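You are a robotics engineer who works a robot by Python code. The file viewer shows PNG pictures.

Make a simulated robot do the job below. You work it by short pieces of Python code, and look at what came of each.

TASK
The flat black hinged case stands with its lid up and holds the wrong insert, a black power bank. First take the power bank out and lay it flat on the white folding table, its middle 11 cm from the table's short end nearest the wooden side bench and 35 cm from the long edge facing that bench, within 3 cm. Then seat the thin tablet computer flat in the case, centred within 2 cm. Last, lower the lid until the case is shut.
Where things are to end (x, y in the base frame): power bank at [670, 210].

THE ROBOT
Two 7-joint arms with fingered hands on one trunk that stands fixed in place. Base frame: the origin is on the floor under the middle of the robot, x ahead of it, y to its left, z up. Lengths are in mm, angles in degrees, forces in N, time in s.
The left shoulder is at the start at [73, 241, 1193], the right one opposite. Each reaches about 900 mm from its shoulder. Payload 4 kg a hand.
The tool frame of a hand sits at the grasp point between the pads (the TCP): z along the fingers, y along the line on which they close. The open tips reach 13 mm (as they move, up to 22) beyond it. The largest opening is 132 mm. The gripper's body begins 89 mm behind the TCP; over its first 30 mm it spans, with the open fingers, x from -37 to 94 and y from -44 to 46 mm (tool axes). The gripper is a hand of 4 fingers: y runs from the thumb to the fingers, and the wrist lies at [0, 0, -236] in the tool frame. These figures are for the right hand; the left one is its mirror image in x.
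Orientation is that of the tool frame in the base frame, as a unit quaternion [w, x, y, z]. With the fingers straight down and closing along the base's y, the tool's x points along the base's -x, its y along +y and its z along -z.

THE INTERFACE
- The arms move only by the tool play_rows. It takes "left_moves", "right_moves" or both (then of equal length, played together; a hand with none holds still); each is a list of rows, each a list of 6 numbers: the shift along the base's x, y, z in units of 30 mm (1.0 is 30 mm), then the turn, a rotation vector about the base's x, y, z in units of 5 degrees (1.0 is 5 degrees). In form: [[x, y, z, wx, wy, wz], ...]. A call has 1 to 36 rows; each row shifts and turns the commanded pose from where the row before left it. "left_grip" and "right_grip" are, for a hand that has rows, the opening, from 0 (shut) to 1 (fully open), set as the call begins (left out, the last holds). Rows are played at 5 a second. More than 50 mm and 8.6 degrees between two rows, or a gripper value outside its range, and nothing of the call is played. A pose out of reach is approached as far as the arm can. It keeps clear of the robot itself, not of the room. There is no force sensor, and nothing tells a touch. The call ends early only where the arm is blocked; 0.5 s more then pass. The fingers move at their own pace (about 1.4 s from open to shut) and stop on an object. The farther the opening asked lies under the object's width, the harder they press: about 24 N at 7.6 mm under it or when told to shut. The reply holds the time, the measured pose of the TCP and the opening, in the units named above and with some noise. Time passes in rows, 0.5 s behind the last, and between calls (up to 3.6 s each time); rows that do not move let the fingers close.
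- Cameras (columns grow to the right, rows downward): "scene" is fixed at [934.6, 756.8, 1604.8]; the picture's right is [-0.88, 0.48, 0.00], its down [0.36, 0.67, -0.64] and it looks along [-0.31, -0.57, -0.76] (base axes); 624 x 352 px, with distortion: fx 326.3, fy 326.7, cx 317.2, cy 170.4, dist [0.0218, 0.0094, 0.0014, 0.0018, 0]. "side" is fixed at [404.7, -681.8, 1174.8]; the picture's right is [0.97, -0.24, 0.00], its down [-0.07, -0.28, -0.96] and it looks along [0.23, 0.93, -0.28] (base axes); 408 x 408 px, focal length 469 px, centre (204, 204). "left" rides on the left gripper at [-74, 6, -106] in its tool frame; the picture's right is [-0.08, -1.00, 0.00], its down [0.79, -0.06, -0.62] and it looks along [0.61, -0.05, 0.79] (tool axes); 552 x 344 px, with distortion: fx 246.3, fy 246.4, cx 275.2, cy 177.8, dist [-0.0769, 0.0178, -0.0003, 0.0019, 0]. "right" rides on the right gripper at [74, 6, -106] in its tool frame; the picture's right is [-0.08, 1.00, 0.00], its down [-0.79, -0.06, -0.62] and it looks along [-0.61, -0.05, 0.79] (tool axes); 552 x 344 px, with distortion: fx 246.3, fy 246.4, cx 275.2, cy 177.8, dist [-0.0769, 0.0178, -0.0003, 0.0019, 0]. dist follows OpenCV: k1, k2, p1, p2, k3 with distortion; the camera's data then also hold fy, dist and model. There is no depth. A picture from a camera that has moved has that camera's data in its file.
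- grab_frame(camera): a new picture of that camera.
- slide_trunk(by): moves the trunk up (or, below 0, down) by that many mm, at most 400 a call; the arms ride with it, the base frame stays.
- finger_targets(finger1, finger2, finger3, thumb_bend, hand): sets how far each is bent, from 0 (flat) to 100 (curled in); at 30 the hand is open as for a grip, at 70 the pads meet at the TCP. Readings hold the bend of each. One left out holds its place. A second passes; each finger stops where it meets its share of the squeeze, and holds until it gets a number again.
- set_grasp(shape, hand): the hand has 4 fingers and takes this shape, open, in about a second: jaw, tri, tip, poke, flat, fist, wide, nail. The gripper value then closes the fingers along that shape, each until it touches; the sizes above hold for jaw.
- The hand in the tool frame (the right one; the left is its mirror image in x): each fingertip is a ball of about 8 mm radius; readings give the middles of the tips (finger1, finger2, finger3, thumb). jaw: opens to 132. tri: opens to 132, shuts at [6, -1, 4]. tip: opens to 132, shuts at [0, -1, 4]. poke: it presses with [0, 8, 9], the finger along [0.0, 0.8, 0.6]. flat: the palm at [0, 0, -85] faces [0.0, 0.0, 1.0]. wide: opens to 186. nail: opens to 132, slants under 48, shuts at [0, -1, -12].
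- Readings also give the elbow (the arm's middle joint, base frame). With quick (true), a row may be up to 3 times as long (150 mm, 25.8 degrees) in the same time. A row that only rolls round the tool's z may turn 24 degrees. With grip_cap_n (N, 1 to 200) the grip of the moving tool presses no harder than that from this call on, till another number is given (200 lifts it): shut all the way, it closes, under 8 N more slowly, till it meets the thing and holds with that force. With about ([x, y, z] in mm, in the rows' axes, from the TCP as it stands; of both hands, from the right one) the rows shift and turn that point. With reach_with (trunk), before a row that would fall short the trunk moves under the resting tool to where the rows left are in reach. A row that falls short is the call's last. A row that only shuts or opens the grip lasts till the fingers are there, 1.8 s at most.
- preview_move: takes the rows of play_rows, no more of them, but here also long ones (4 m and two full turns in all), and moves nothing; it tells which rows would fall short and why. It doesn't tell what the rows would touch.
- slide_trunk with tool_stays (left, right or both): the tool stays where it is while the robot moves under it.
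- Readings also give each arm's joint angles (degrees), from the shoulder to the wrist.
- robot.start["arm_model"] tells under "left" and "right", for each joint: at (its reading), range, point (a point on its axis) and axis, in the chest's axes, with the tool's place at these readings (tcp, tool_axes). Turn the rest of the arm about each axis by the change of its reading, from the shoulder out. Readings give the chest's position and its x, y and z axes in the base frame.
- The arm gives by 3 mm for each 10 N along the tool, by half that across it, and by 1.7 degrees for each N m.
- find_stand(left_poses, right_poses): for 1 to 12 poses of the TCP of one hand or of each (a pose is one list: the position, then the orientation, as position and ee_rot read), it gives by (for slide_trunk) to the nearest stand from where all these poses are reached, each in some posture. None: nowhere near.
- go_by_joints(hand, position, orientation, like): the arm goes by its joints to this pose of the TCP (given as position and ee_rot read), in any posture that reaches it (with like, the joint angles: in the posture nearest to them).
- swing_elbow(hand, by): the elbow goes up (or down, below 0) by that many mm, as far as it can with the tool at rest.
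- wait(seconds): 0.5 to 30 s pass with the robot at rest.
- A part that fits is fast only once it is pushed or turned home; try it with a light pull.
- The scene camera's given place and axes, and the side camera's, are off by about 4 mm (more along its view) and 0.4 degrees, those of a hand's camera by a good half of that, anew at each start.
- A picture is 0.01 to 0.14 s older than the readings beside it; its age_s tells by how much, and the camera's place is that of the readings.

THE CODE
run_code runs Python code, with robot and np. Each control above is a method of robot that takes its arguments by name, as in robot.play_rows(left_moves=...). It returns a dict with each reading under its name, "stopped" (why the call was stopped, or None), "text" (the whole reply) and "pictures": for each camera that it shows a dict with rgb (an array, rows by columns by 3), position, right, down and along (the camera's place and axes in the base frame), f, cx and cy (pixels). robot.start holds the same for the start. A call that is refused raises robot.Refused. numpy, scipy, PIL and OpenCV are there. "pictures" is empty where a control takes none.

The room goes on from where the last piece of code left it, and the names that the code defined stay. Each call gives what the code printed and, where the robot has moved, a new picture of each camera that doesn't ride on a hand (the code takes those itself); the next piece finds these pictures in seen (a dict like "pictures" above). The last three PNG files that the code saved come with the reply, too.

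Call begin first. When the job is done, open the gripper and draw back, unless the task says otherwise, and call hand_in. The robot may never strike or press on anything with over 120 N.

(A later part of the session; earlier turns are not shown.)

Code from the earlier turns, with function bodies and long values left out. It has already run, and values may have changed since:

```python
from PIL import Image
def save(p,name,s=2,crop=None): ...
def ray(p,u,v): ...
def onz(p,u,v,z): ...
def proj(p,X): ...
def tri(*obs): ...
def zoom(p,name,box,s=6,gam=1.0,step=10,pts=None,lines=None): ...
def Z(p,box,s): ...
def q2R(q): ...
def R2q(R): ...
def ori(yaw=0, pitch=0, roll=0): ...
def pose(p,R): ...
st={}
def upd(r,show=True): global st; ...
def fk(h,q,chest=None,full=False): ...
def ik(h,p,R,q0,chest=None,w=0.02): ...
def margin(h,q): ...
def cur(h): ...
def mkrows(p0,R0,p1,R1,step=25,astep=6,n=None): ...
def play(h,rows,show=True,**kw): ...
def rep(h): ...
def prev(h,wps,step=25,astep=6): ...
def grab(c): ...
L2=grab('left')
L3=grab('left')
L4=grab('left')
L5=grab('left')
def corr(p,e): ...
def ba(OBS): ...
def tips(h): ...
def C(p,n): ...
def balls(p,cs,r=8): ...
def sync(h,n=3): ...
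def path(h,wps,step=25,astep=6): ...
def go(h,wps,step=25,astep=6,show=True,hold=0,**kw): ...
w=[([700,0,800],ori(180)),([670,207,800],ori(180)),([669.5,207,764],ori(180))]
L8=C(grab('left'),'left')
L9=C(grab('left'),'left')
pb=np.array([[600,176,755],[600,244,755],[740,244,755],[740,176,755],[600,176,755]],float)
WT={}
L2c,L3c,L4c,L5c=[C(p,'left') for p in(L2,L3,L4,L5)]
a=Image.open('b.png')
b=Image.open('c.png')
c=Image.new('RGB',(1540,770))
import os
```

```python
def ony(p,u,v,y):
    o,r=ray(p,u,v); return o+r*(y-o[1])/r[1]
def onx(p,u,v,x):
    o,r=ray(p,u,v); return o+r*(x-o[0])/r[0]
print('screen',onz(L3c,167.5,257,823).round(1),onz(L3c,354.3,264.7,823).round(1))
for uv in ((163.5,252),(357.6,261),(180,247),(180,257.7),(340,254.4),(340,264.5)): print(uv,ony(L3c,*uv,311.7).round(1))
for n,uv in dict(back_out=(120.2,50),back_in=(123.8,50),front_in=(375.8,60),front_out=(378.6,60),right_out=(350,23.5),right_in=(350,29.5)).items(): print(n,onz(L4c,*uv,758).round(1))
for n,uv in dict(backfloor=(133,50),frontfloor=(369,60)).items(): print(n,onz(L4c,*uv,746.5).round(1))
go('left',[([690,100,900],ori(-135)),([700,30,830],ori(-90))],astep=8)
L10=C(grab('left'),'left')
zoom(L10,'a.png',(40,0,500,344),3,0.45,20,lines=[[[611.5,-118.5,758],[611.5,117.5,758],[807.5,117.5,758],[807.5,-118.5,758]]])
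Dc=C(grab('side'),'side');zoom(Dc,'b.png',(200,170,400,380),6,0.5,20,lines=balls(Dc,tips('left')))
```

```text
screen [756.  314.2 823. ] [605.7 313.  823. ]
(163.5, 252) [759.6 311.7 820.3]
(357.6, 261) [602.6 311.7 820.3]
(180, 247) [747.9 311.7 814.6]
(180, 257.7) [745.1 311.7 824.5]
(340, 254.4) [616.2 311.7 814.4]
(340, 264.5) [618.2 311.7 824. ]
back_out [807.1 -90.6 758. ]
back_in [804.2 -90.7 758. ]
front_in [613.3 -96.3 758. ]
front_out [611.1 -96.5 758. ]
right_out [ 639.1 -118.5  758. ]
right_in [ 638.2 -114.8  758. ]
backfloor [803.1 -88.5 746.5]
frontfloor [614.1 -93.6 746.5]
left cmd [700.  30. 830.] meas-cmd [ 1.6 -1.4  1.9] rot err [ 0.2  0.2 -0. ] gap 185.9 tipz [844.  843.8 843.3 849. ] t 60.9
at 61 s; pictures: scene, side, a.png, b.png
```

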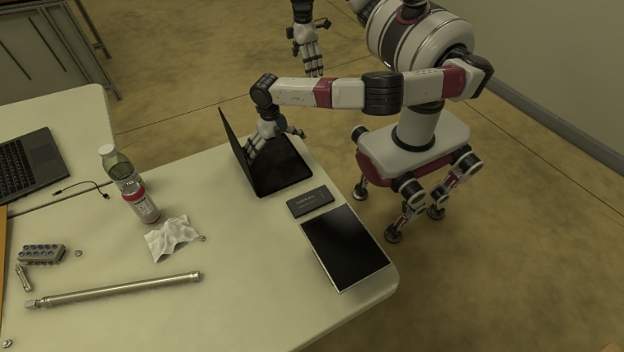

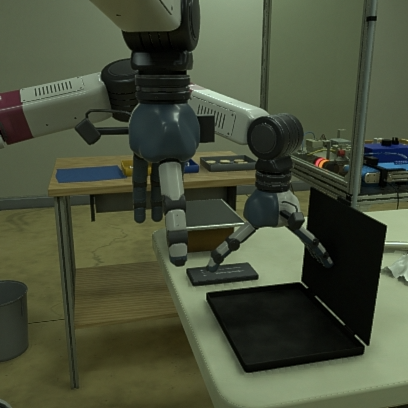

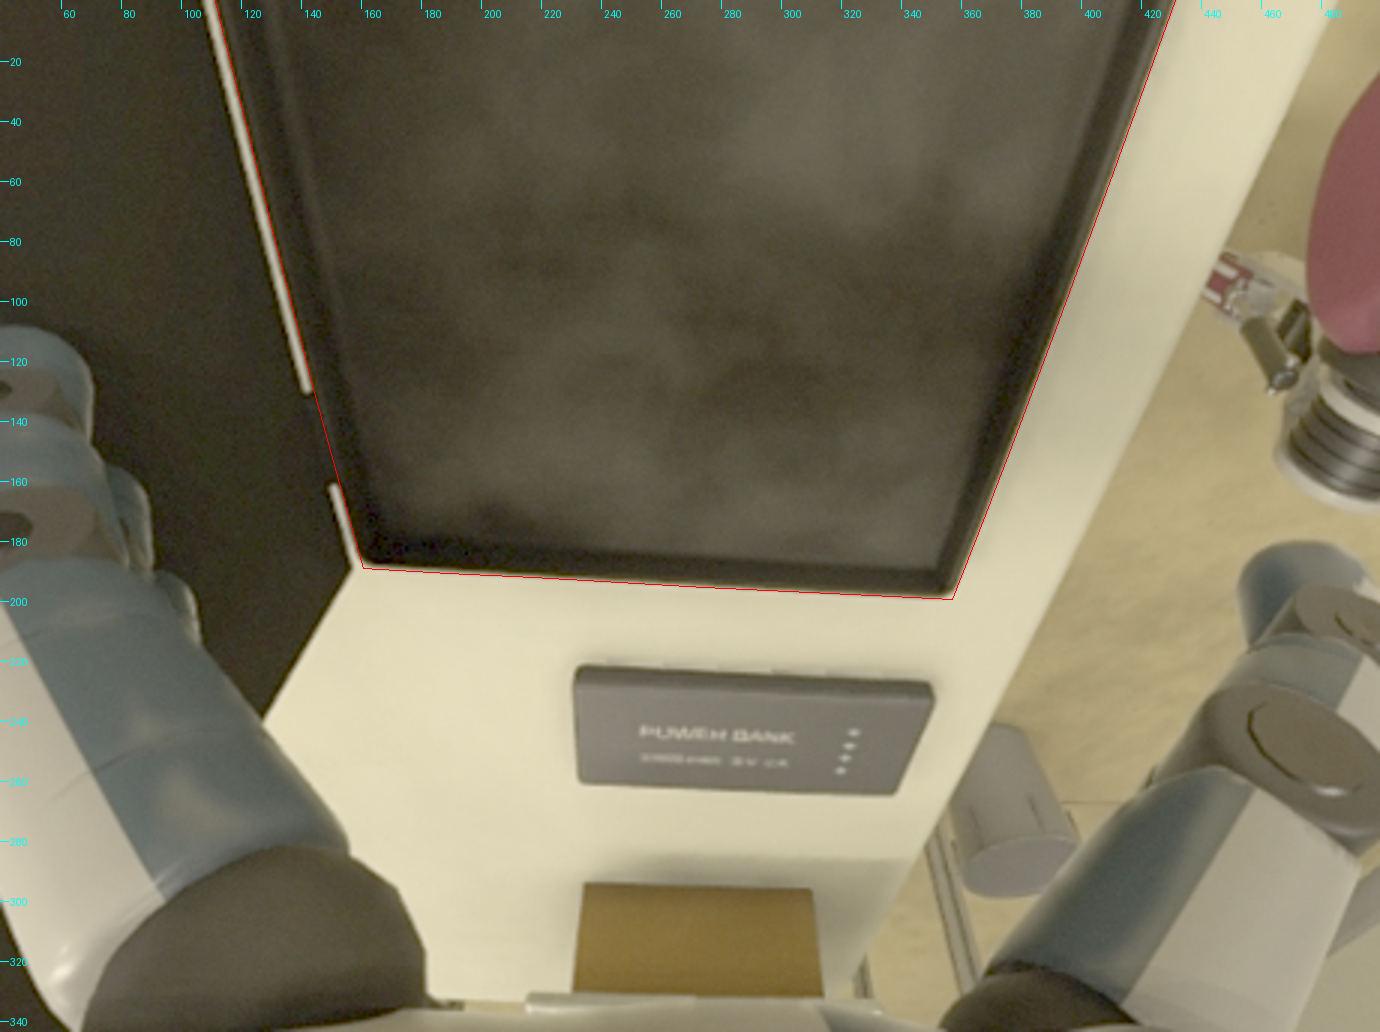

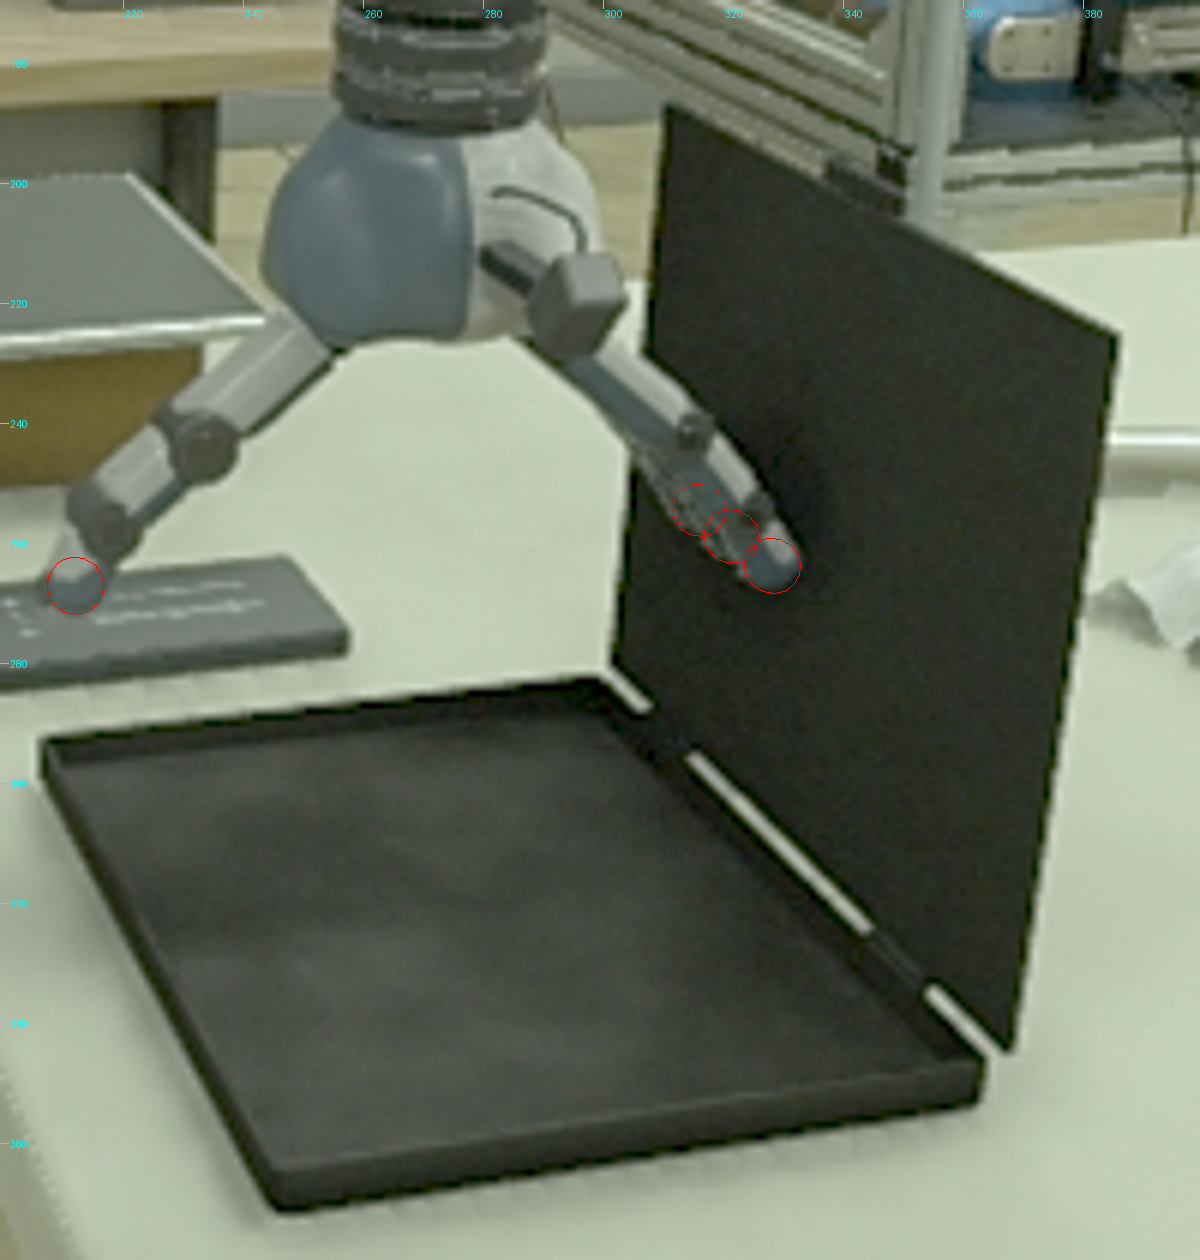

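```python
go('left',[([670,30,835],ori(-90)),([675,200,900],ori(-90)),([681.3,419.5,880],ori(-90))],step=20,hold=1)
Dc=C(grab('side'),'side');zoom(Dc,'b.png',(140,150,400,380),5,0.5,20,lines=balls(Dc,tips('left')))
L11=C(grab('left'),'left')
tab=np.array([[602.8,311.7,821],[759.8,311.7,821],[759.8,527.5,821],[602.8,527.5,821],[602.8,311.7,821]])
zoom(L11,'a.png',(0,0,552,344),2.5 and 3,0.7,20,lines=[tab]+balls(L11,tips('left')))
print(st['left_fingertips'])
```

```text
left cmd [681.3 419.5 880. ] meas-cmd [ 1.4  0.2 -1.1] rot err [-0.2  0.2 -0.2] gap 185.9 tipz [891.3 890.9 890.2 895.9] t 66.1
[[-22.7, 102.4, -12.6], [0.4, 101.4, -12.3], [22.4, 102.2, -11.7], [0.3, -101.7, -16.7]]
at 66 s; pictures: scene, side, b.png, a.png
```

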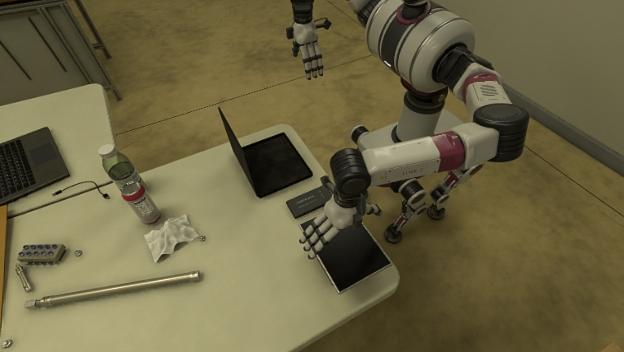

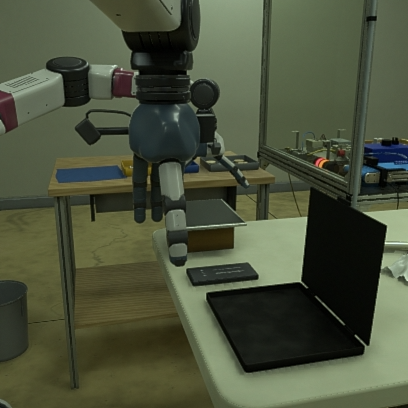

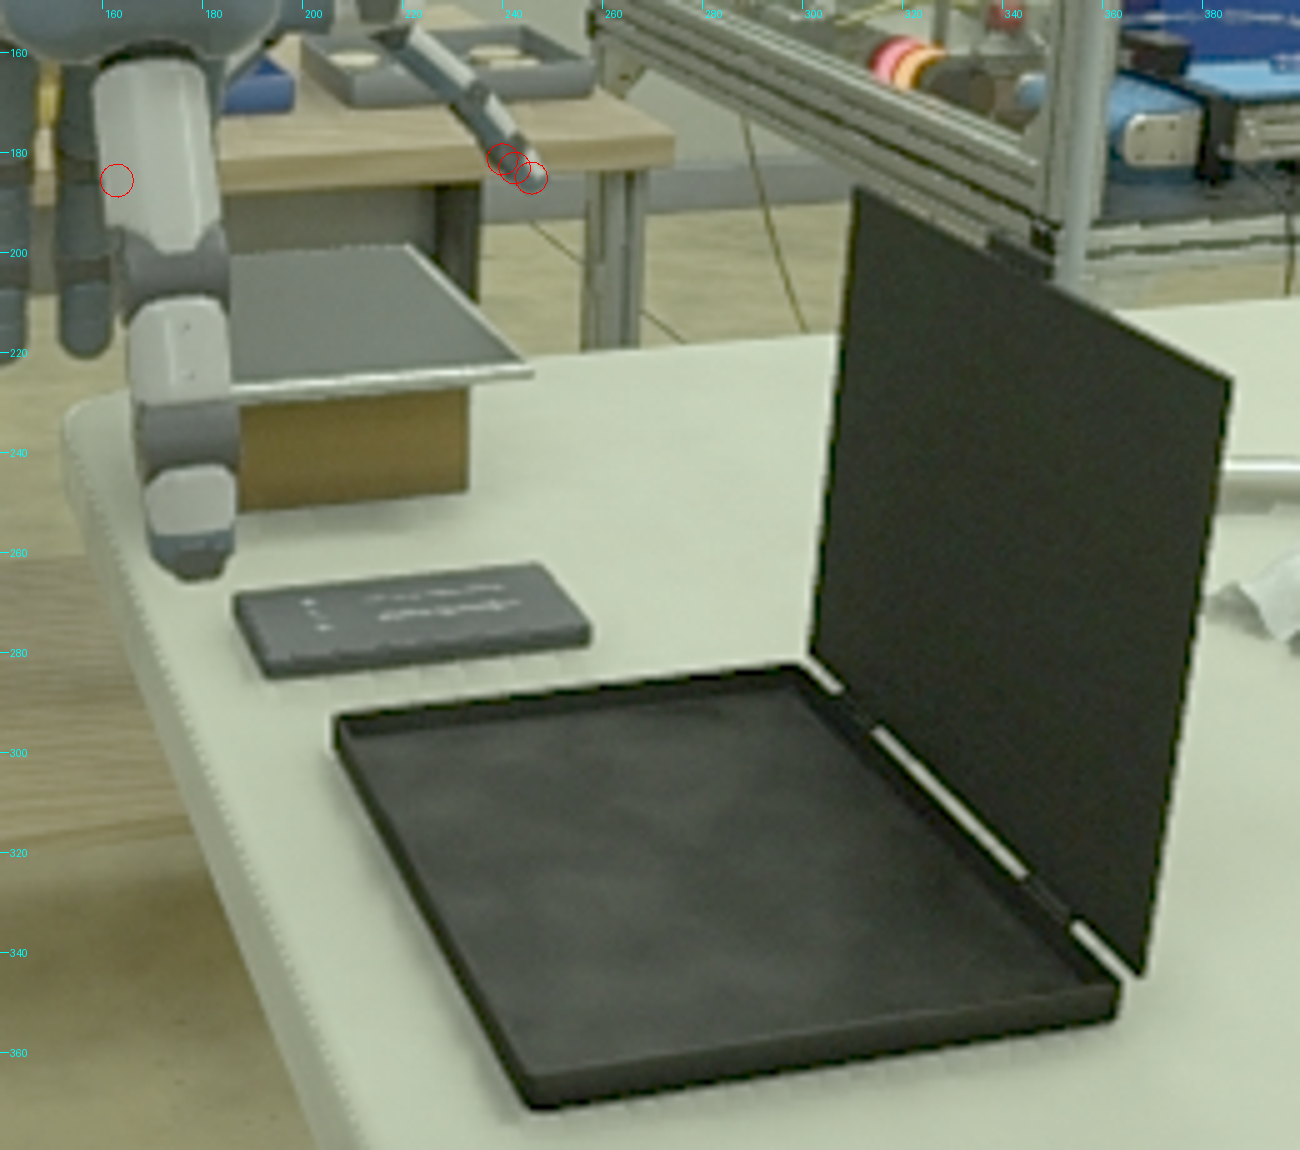

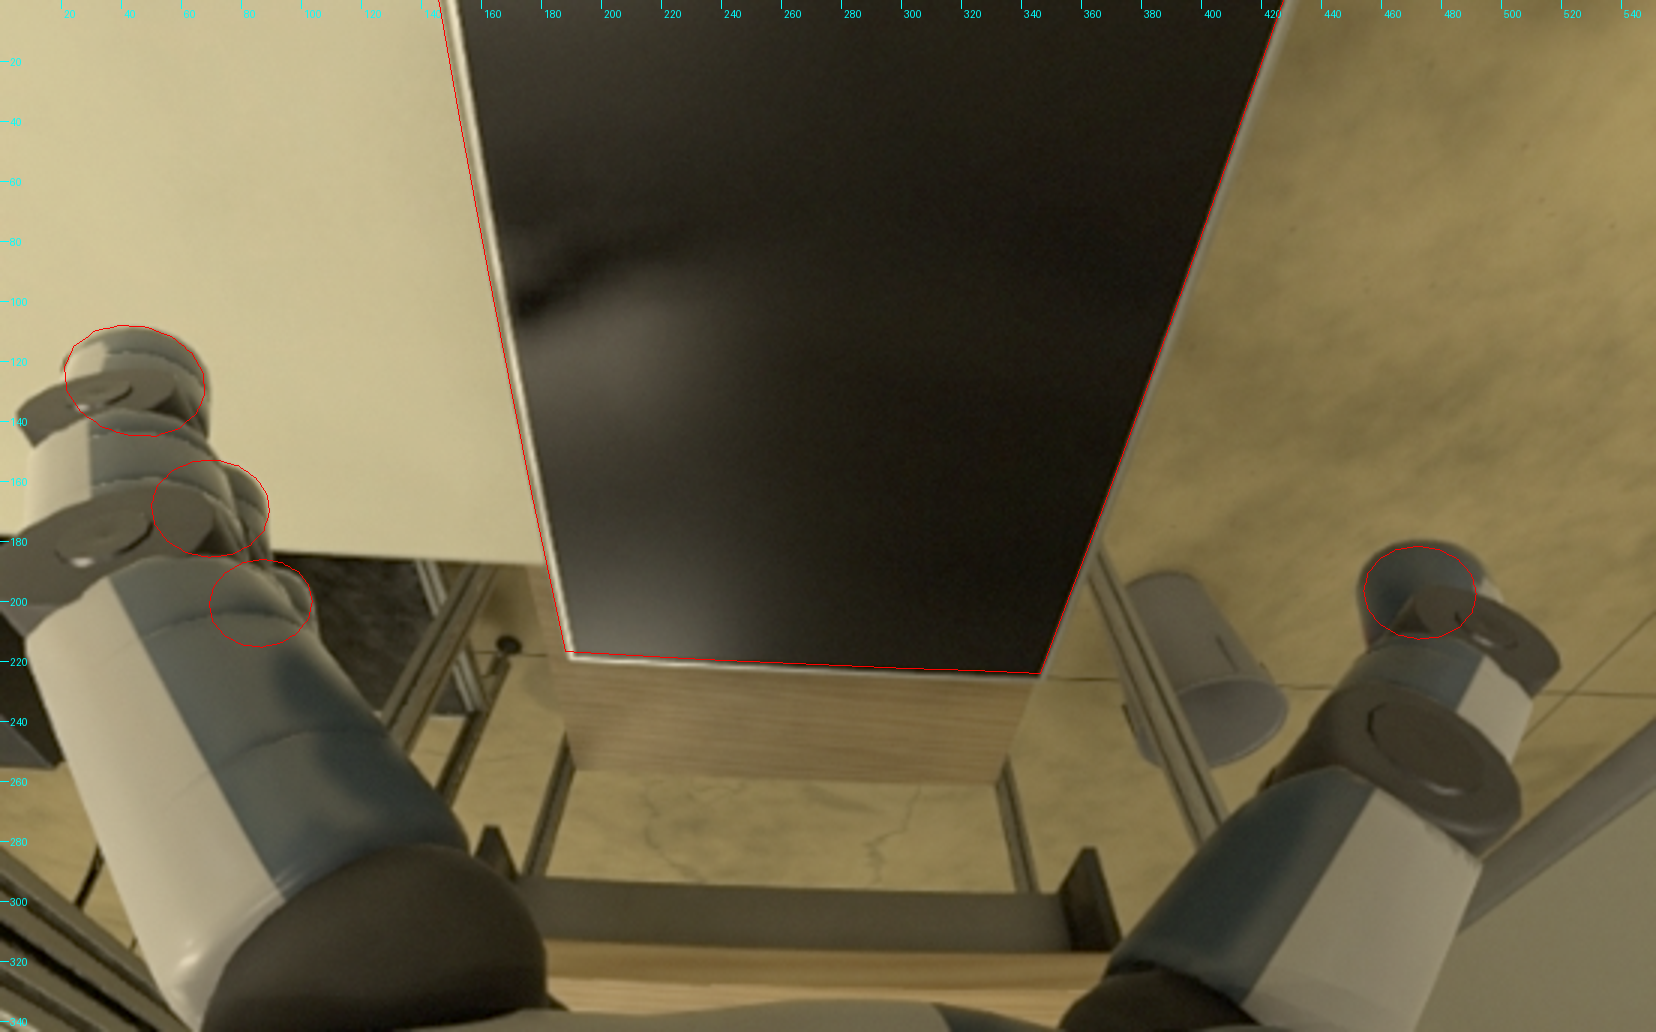

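```python
Rt=ori(-90,-0.6)
go('left',[([680,419.5,835],Rt)],step=15,left_grip=0.95,hold=1)
go('left',[([680,419.5,815.8],Rt)],step=8,hold=2)
print(st['left_fingertips'],tips('left').round(1))
Dc=C(grab('side'),'side');zoom(Dc,'b.png',(150,170,270,260),10,0.7,10,lines=balls(Dc,tips('left')))
L12=C(grab('left'),'left')
zoom(L12,'a.png',(0,0,552,344),3,0.7,20,lines=[tab]+balls(L12,tips('left')))
```

```text
left cmd [680.  419.5 835. ] meas-cmd [0.4 0.  0.7] rot err [ 0.   0.1 -0.2] gap 175.2 tipz [845.5 845.2 845.2 846.6] t 67.5
left cmd [680.  419.5 815.8] meas-cmd [ 0.6 -0.4 -0.3] rot err [ 0.2  0.1 -0.2] gap 175.2 tipz [825.3 825.  825.1 826.4] t 68.6
[[-23.1, 96.4, -9.0], [-0.1, 96.4, -8.7], [22.9, 95.5, -8.7], [0.1, -98.4, -11.7]] [[776.9 395.7 825.3]
 [776.9 418.7 825. ]
 [776.1 441.7 825.1]
 [582.1 419.4 826.4]]
at 69 s; pictures: scene, side, b.png, a.png
```

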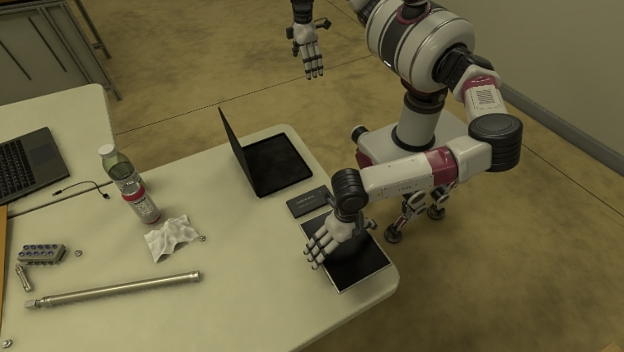

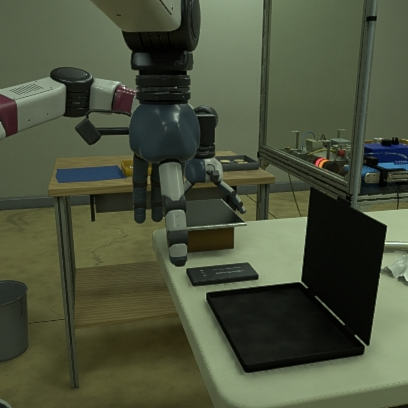

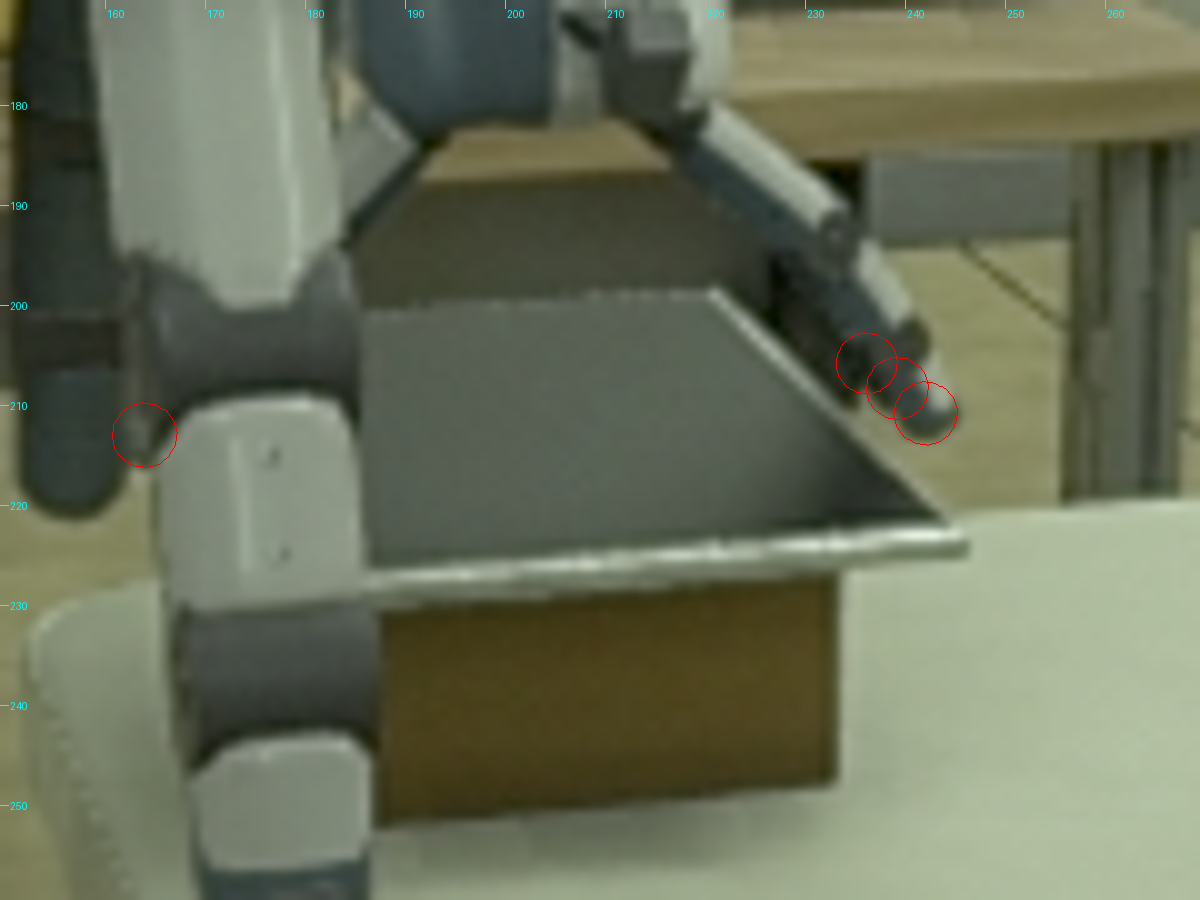

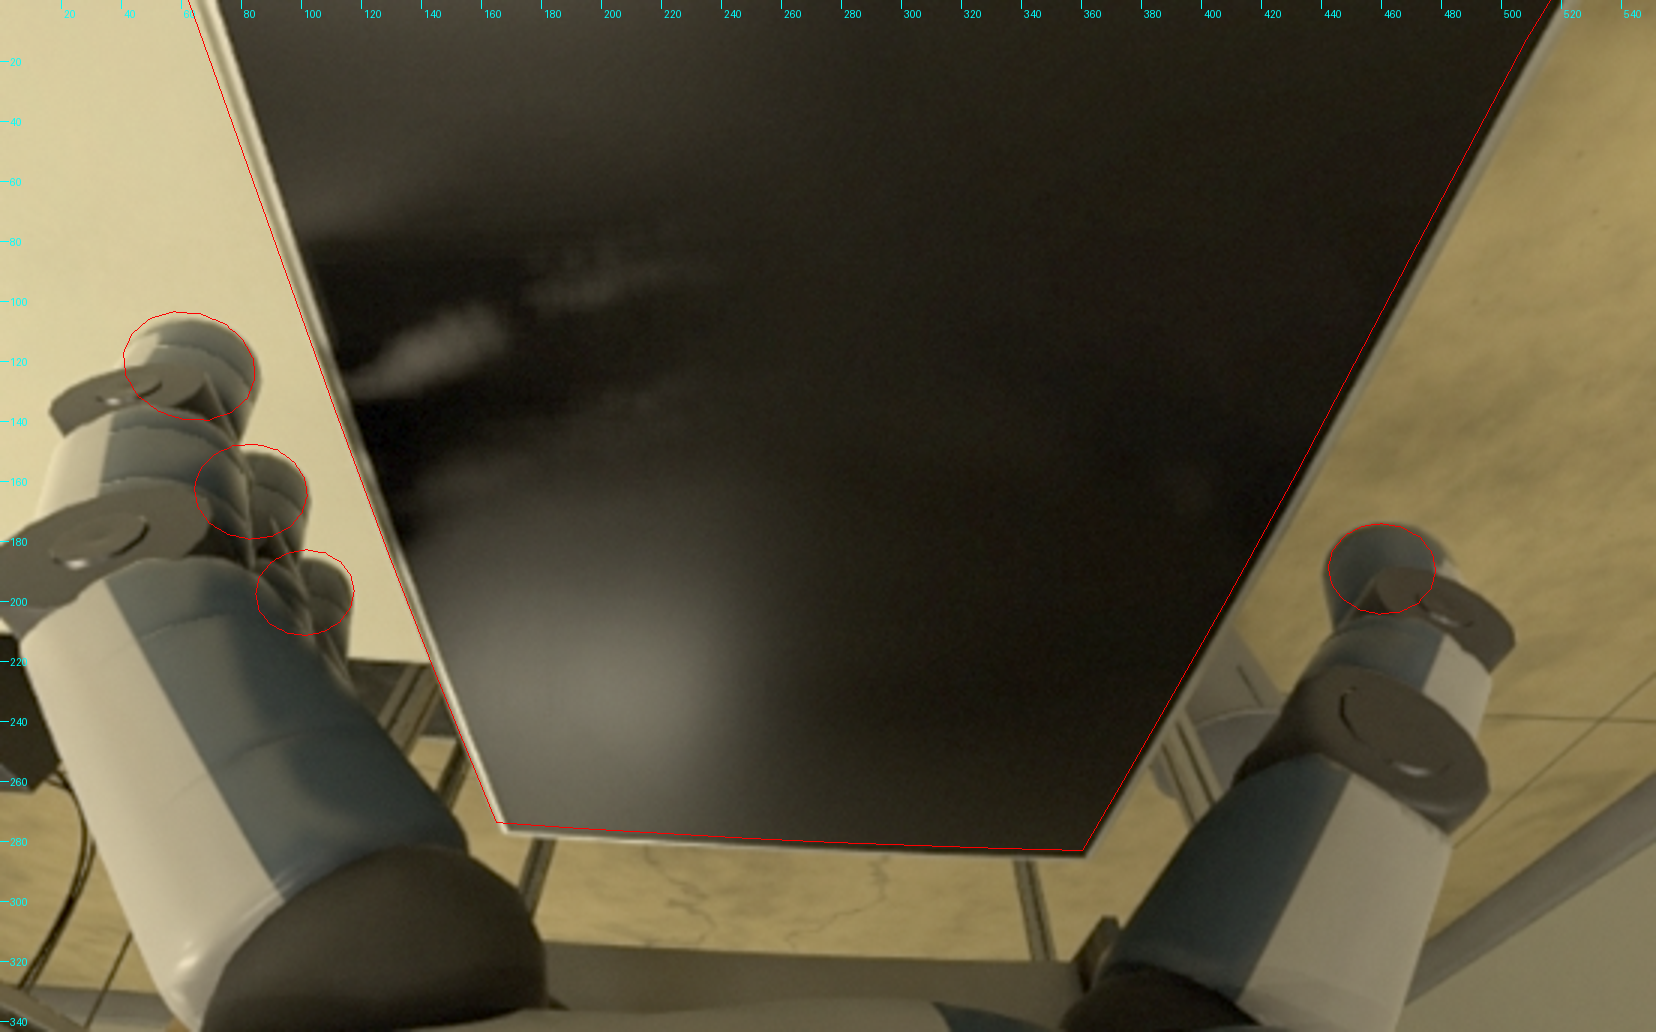

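```python
go('left',[([680,419.7,815.2],Rt)],left_grip=0.87,hold=1)
print(st['left_fingertips'])
go('left',[(None,None)],left_grip=0.77,hold=4)
print(st['left_fingertips'],tips('left').round(1))
L13=C(grab('left'),'left')
go('left',[([680,419.7,824],Rt)],step=3,hold=2)
print(st['left_fingertips'],tips('left').round(1))
Dc=C(grab('side'),'side');zoom(Dc,'b.png',(150,170,270,260),10,0.7,10)
L14=C(grab('left'),'left')
zoom(L13,'a.png',(0,0,552,344),2,0.7,20)
zoom(L14,'c.png',(0,0,552,344),2,0.7,20)
```

```text
left cmd [680.  419.7 815.2] meas-cmd [ 0.5 -0.7 -0.2] rot err [ 0.1  0.2 -0.2] gap 161.4 tipz [819.3 820.2 819.5 819.1] t 70.0
[[-22.9, 89.4, -3.7], [0.2, 88.8, -4.6], [23.5, 88.3, -3.8], [0.1, -87.9, -4.7]]
left cmd [680.  419.7 815.2] meas-cmd [ 0.5 -0.7  0.5] rot err [ 0.1  0.2 -0.2] gap 160.2 tipz [820.1 819.7 819.8 818.8] t 71.3
[[-22.4, 86.2, -3.8], [-0.6, 87.6, -3.4], [22.6, 87.2, -3.5], [-0.6, -86.8, -3.7]] [[766.6 396.4 820.1]
 [768.1 418.1 819.7]
 [767.7 441.3 819.8]
 [593.7 418.6 818.8]]
left cmd [680.  419.7 824. ] meas-cmd [0.  1.2 1.6] rot err [ 0.   0.1 -0.2] gap 159.7 tipz [830.1 829.7 829.8 827.2] t 72.6
[[-22.4, 86.2, -3.8], [-0.6, 87.6, -3.4], [22.6, 87.2, -3.5], [-0.1, -86.7, -2.3]] [[766.1 398.3 830.1]
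 [767.6 420.1 829.7]
 [767.2 443.3 829.8]
 [593.3 421.  827.2]]
at 73 s; pictures: scene, side, b.png, a.png, c.png
```

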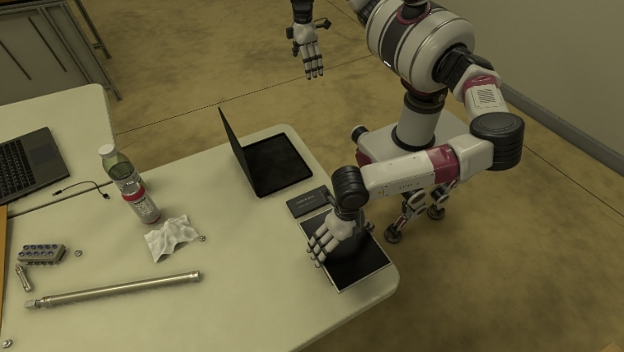

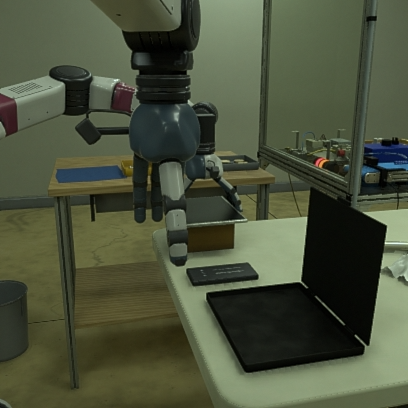

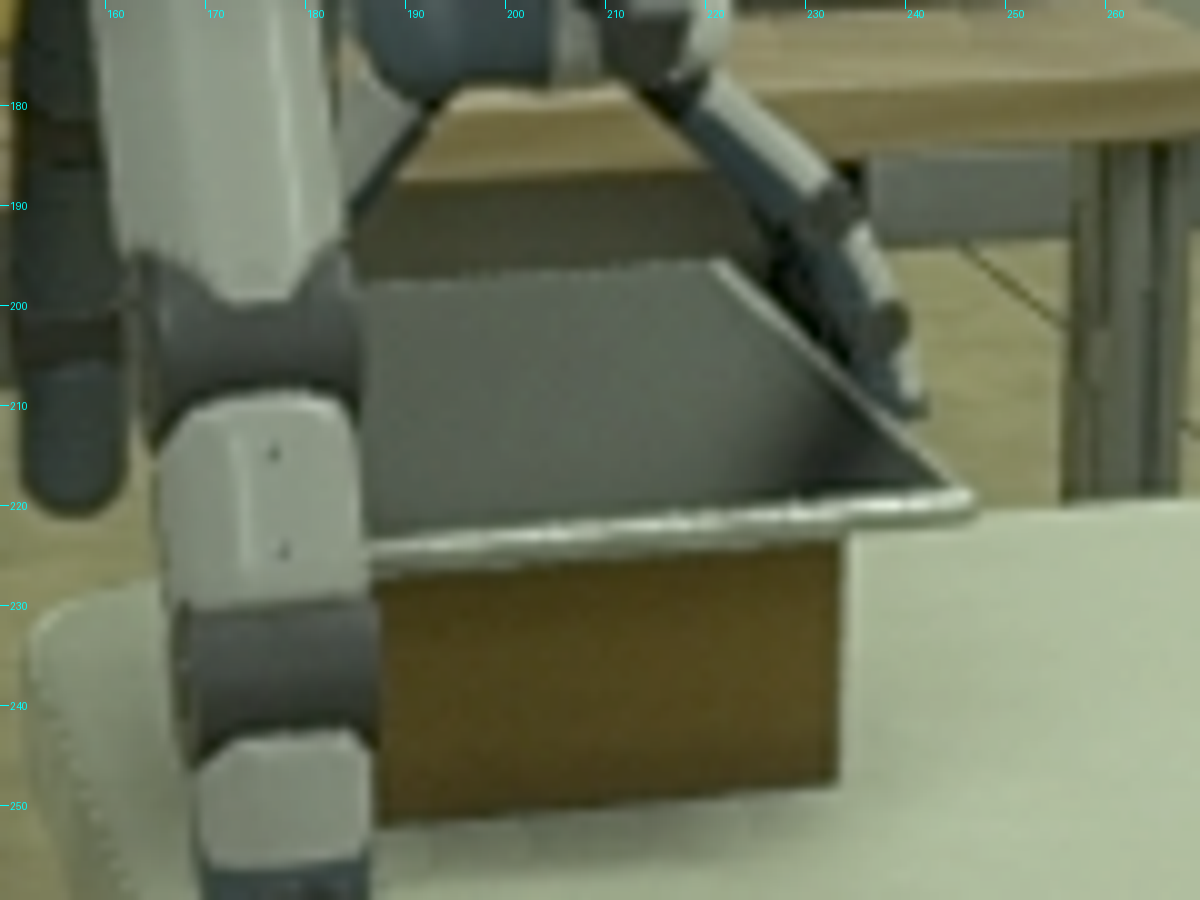

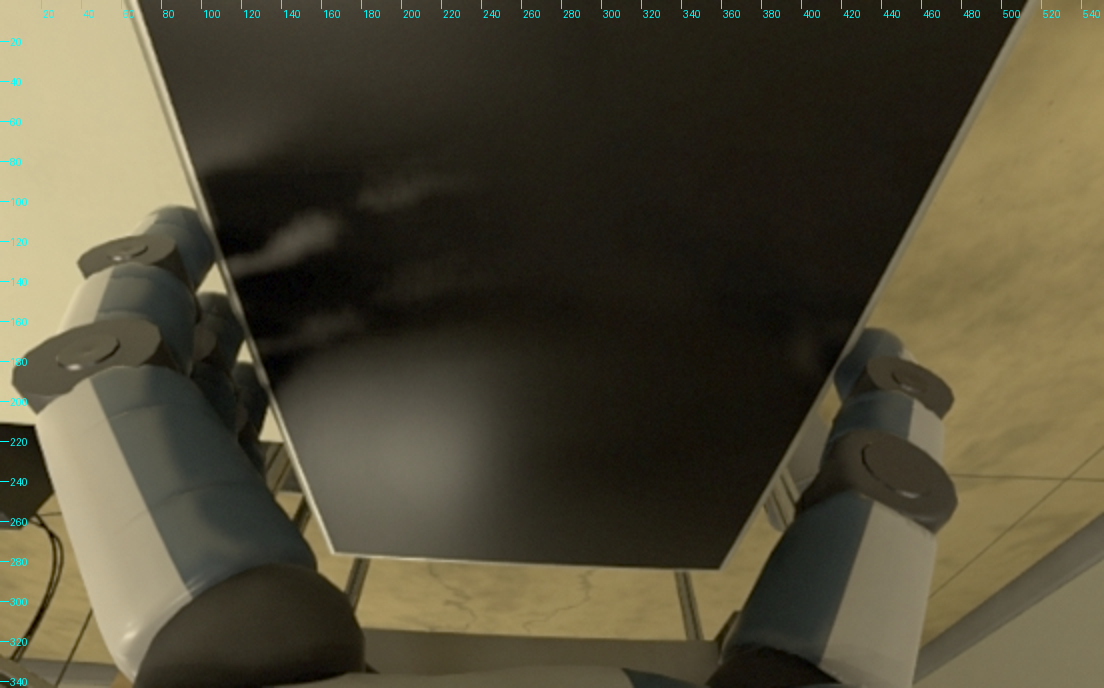

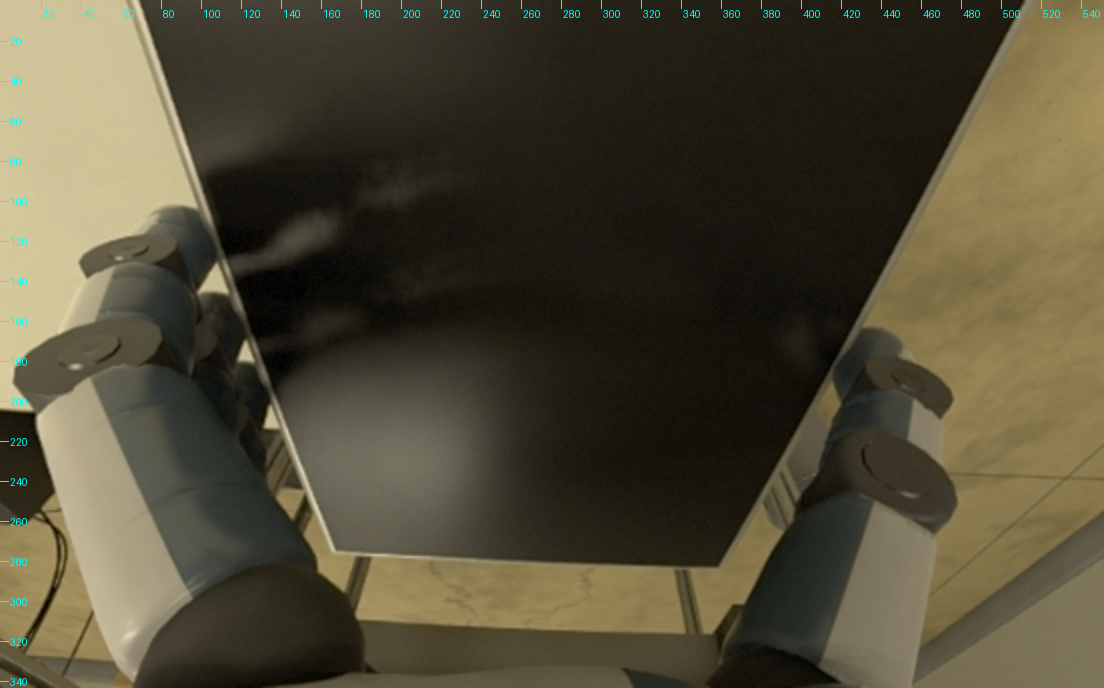

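```python
go('left',[([680,419.7,815.4],Rt)],step=3,hold=2)
go('left',[(None,None)],left_grip=0.92,hold=2)
go('left',[([680,419.7,819.2],Rt)],step=3,hold=1)
go('left',[(None,None)],left_grip=0.86,hold=1)
print(st['left_fingertips'])
go('left',[(None,None)],left_grip=0.77,hold=4)
print(st['left_fingertips'],tips('left').round(1))
L15=C(grab('left'),'left')
go('left',[([680,419.7,824],Rt)],step=2,hold=2)
print(st['left_fingertips'],tips('left').round(1))
L16=C(grab('left'),'left')
Dc=C(grab('side'),'side');zoom(Dc,'b.png',(150,170,270,260),10,0.7,10)
upd(robot.wait(seconds=6),False);print(st['left_finger_gap'],st['left_fingertips'])
L17=C(grab('left'),'left')
zoom(L15,'a.png',(0,0,552,344),2,0.7,20)
zoom(L17,'c.png',(0,0,552,344),2,0.7,20)
def edges(p):
    g=np.asarray(p['rgb']).astype(float).mean(2);out=[]
    for v in (10,60,200,260):
        row=g[v-1:v+2].mean(0);d=np.diff(row);o=[]
        # dark screen borders
        c=300
        l=np.argmin(d[max(50,int(60+v*0.38)):int(85+v*0.38)])+max(50,int(60+v*0.38))
        r0=int(500-v*0.55);r=np.argmax(d[r0:r0+22])+r0
        for k,sg in((l,-1),(r,1)):
            w=np.clip(sg*d[k-2:k+3],0,None);o.append(round(float((w*np.arange(k-2,k+3)).sum()/w.sum()+.5),1))
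        out.append(o)
    return out
for p in (L13,L14,L15,L16,L17): print(edges(p))
```

```text
left cmd [680.  419.7 815.4] meas-cmd [ 1.  -0.6  0.9] rot err [ 0.   0.3 -0.2] gap 159.7 tipz [820.6 820.2 820.3 820.2] t 73.6
left cmd [680.  419.7 815.4] meas-cmd [ 1.5 -0.1 -1.6] rot err [ 0.1  0.  -0.2] gap 171.5 tipz [821.8 821.6 822.  821.4] t 75.0
left cmd [680.  419.7 819.2] meas-cmd [ 0.2  0.2 -1.8] rot err [ 0.1  0.  -0.2] gap 168.6 tipz [825.4 825.2 825.6 826.2] t 75.7
left cmd [680.  419.7 819.2] meas-cmd [ 1.  -0.3 -1.1] rot err [ 0.1  0.  -0.2] gap 160.0 tipz [823.  822.5 823.  821.3] t 77.1
[[-22.6, 87.8, -4.1], [0.0, 87.6, -3.5], [23.2, 87.3, -4.0], [-0.3, -88.0, -4.1]]
left cmd [680.  419.7 819.2] meas-cmd [ 0.5 -1.6  0.1] rot err [ 0.1  0.2 -0.2] gap 159.0 tipz [822.6 822.9 822.6 820.7] t 78.4
[[-23.1, 86.6, -2.7], [0.1, 87.3, -3.0], [23.4, 86.8, -2.7], [0.2, -84.6, -2.0]] [[767.  394.8 822.6]
 [767.8 417.9 822.9]
 [767.3 441.3 822.6]
 [595.9 418.5 820.7]]
left cmd [680.  419.7 824. ] meas-cmd [ 1.3  1.  -0.8] rot err [ 0.1  0.  -0.2] gap 157.8 tipz [826.7 827.1 826.8 824.4] t 79.5
[[-23.1, 86.6, -2.7], [0.1, 87.3, -3.0], [23.4, 86.8, -2.7], [0.2, -84.6, -2.0]] [[767.8 397.4 826.7]
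 [768.6 420.5 827.1]
 [768.1 443.8 826.8]
 [596.7 421.1 824.4]]
157.7 [[-23.1, 86.6, -2.7], [0.1, 87.3, -3.0], [23.4, 86.8, -2.7], [-0.3, -85.4, -3.3]]
[[71.4, 508.1], [88.2, 481.7], [137.5, 407.3], [160.8, 373.3]]
[[72.4, 506.6], [89.1, 480.3], [138.1, 406.2], [161.5, 372.2]]
[[77.6, 499.4], [93.6, 473.8], [140.9, 401.7], [163.4, 368.7]]
[[79.3, 497.6], [95.1, 472.5], [137.9, 400.9], [164.0, 368.2]]
[[79.7, 498.2], [95.4, 472.9], [142.1, 401.1], [164.2, 368.3]]
at 86 s; pictures: scene, side, b.png, a.png, c.png
```

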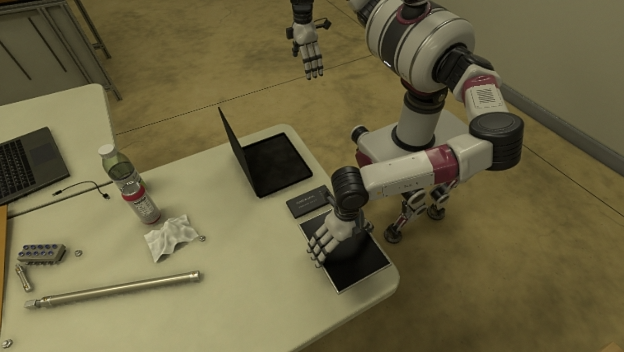

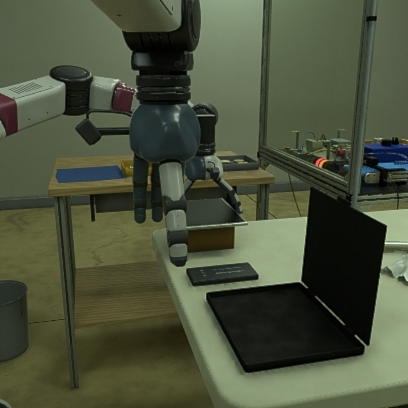

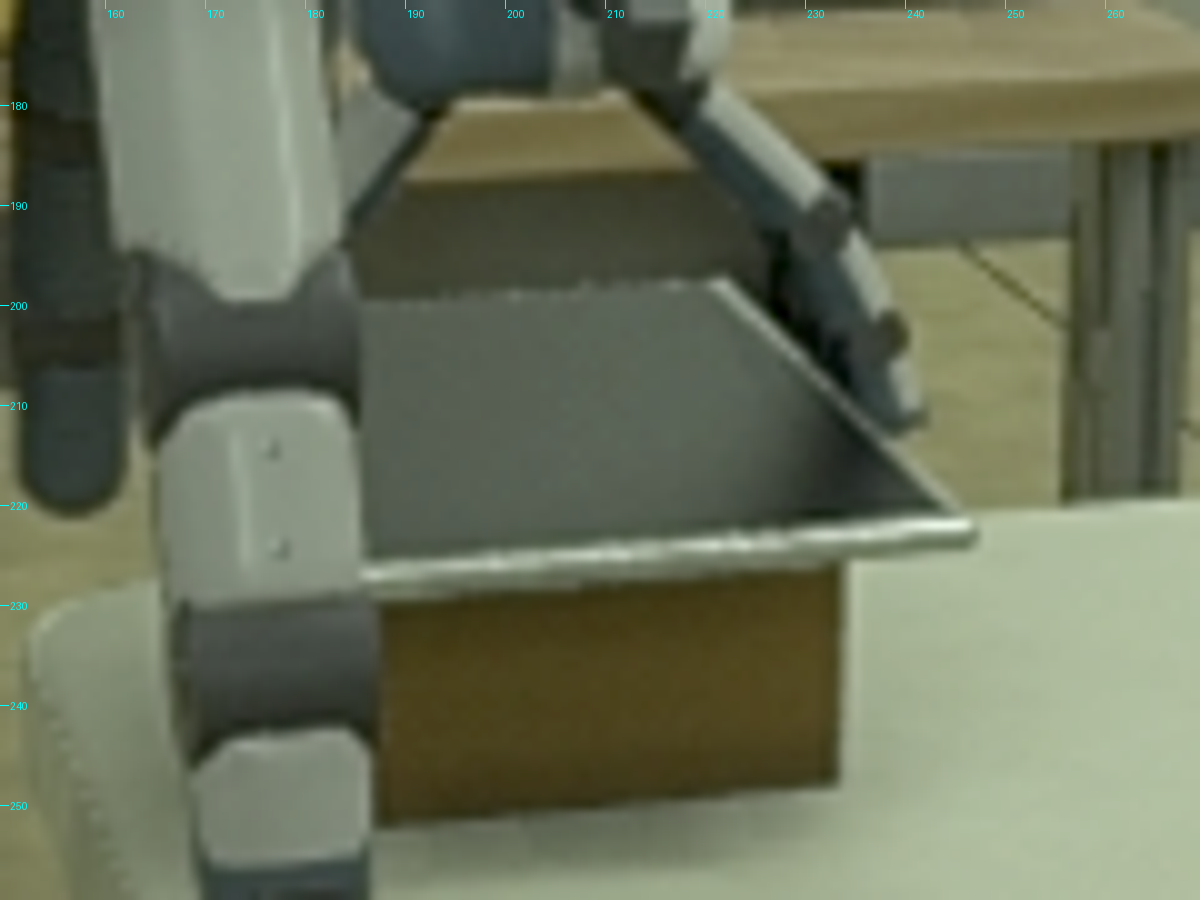

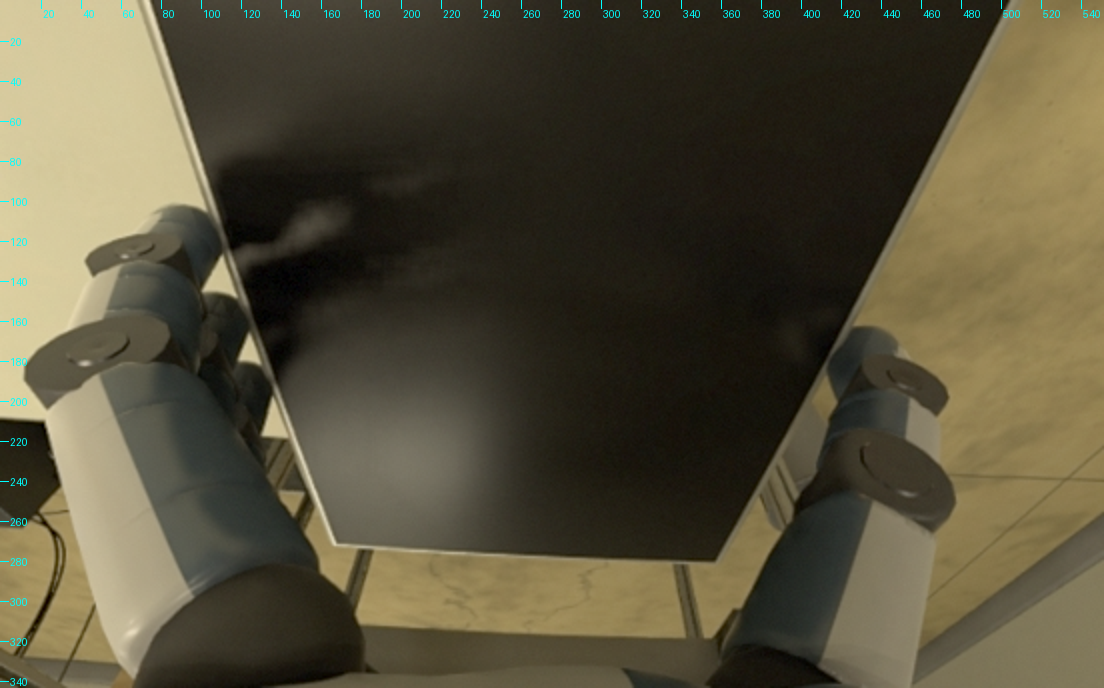

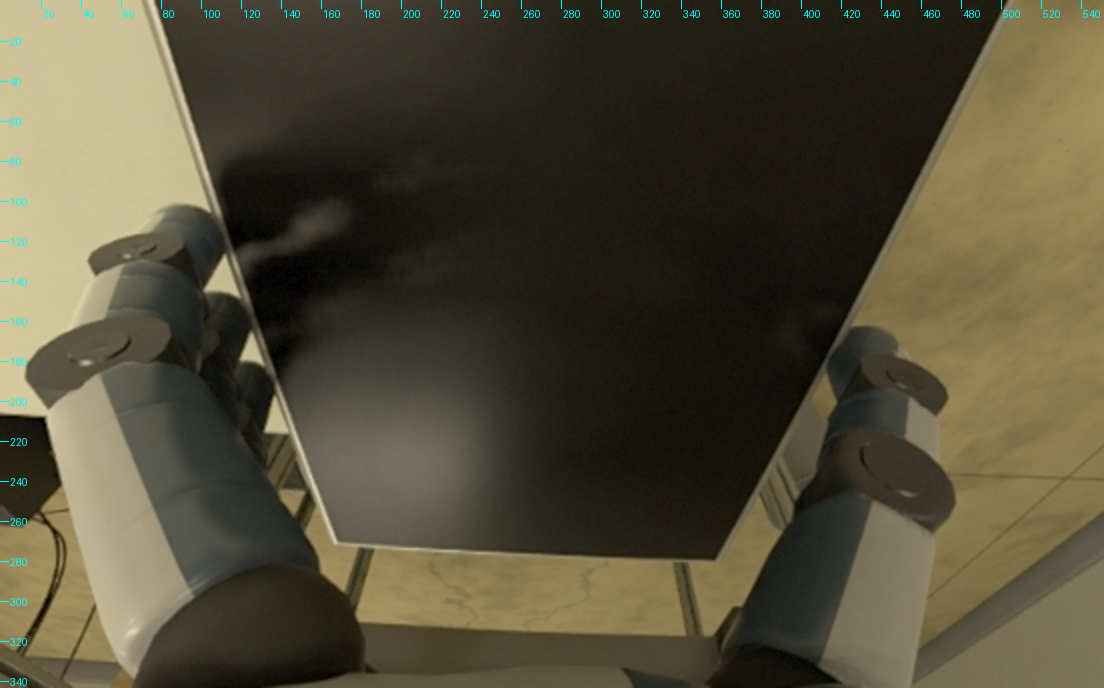

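```python
b=np.array([680,419.7,825.])
go('left',[(b+[0,0,10],Rt),(b,Rt),(b+[0,-12,2],Rt),(b+[0,10,2],Rt),(b+[8,0,2],Rt),(b+[-6,0,2],Rt),(b+[0,0,12],Rt),(b,Rt)],step=25,hold=2)
L18=C(grab('left'),'left');print(edges(L17));print(edges(L18),st['left_fingertips'])
w=[([680,419.7,836],Rt),([685,195,836],Rt),([690,100,815],Rt),([700,0,800],Rt)]
prev('left',w)
```

```text
left cmd [680.  419.7 825. ] meas-cmd [ 0.9 -0.1 -0.7] rot err [ 0.1  0.2 -0.2] gap 156.4 tipz [826.8 827.5 827.4 827. ] t 87.6
[[79.7, 498.2], [95.4, 472.9], [142.1, 401.1], [164.2, 368.3]]
[[83.1, 498.4], [98.3, 473.3], [143.5, 401.9], [164.9, 369.3]] [[-22.9, 86.3, -1.9], [0.2, 85.6, -2.6], [23.2, 86.5, -2.5], [-0.3, -85.4, -3.3]]
every row is in reach
left fingertips at the last pose, as now bent (base frame): [[787.0, -24.0, 803.0], [787.0, -1.0, 804.0], [788.0, 22.0, 804.0], [615.0, 0.0, 802.0]]
at 88 s; pictures: scene, side
```

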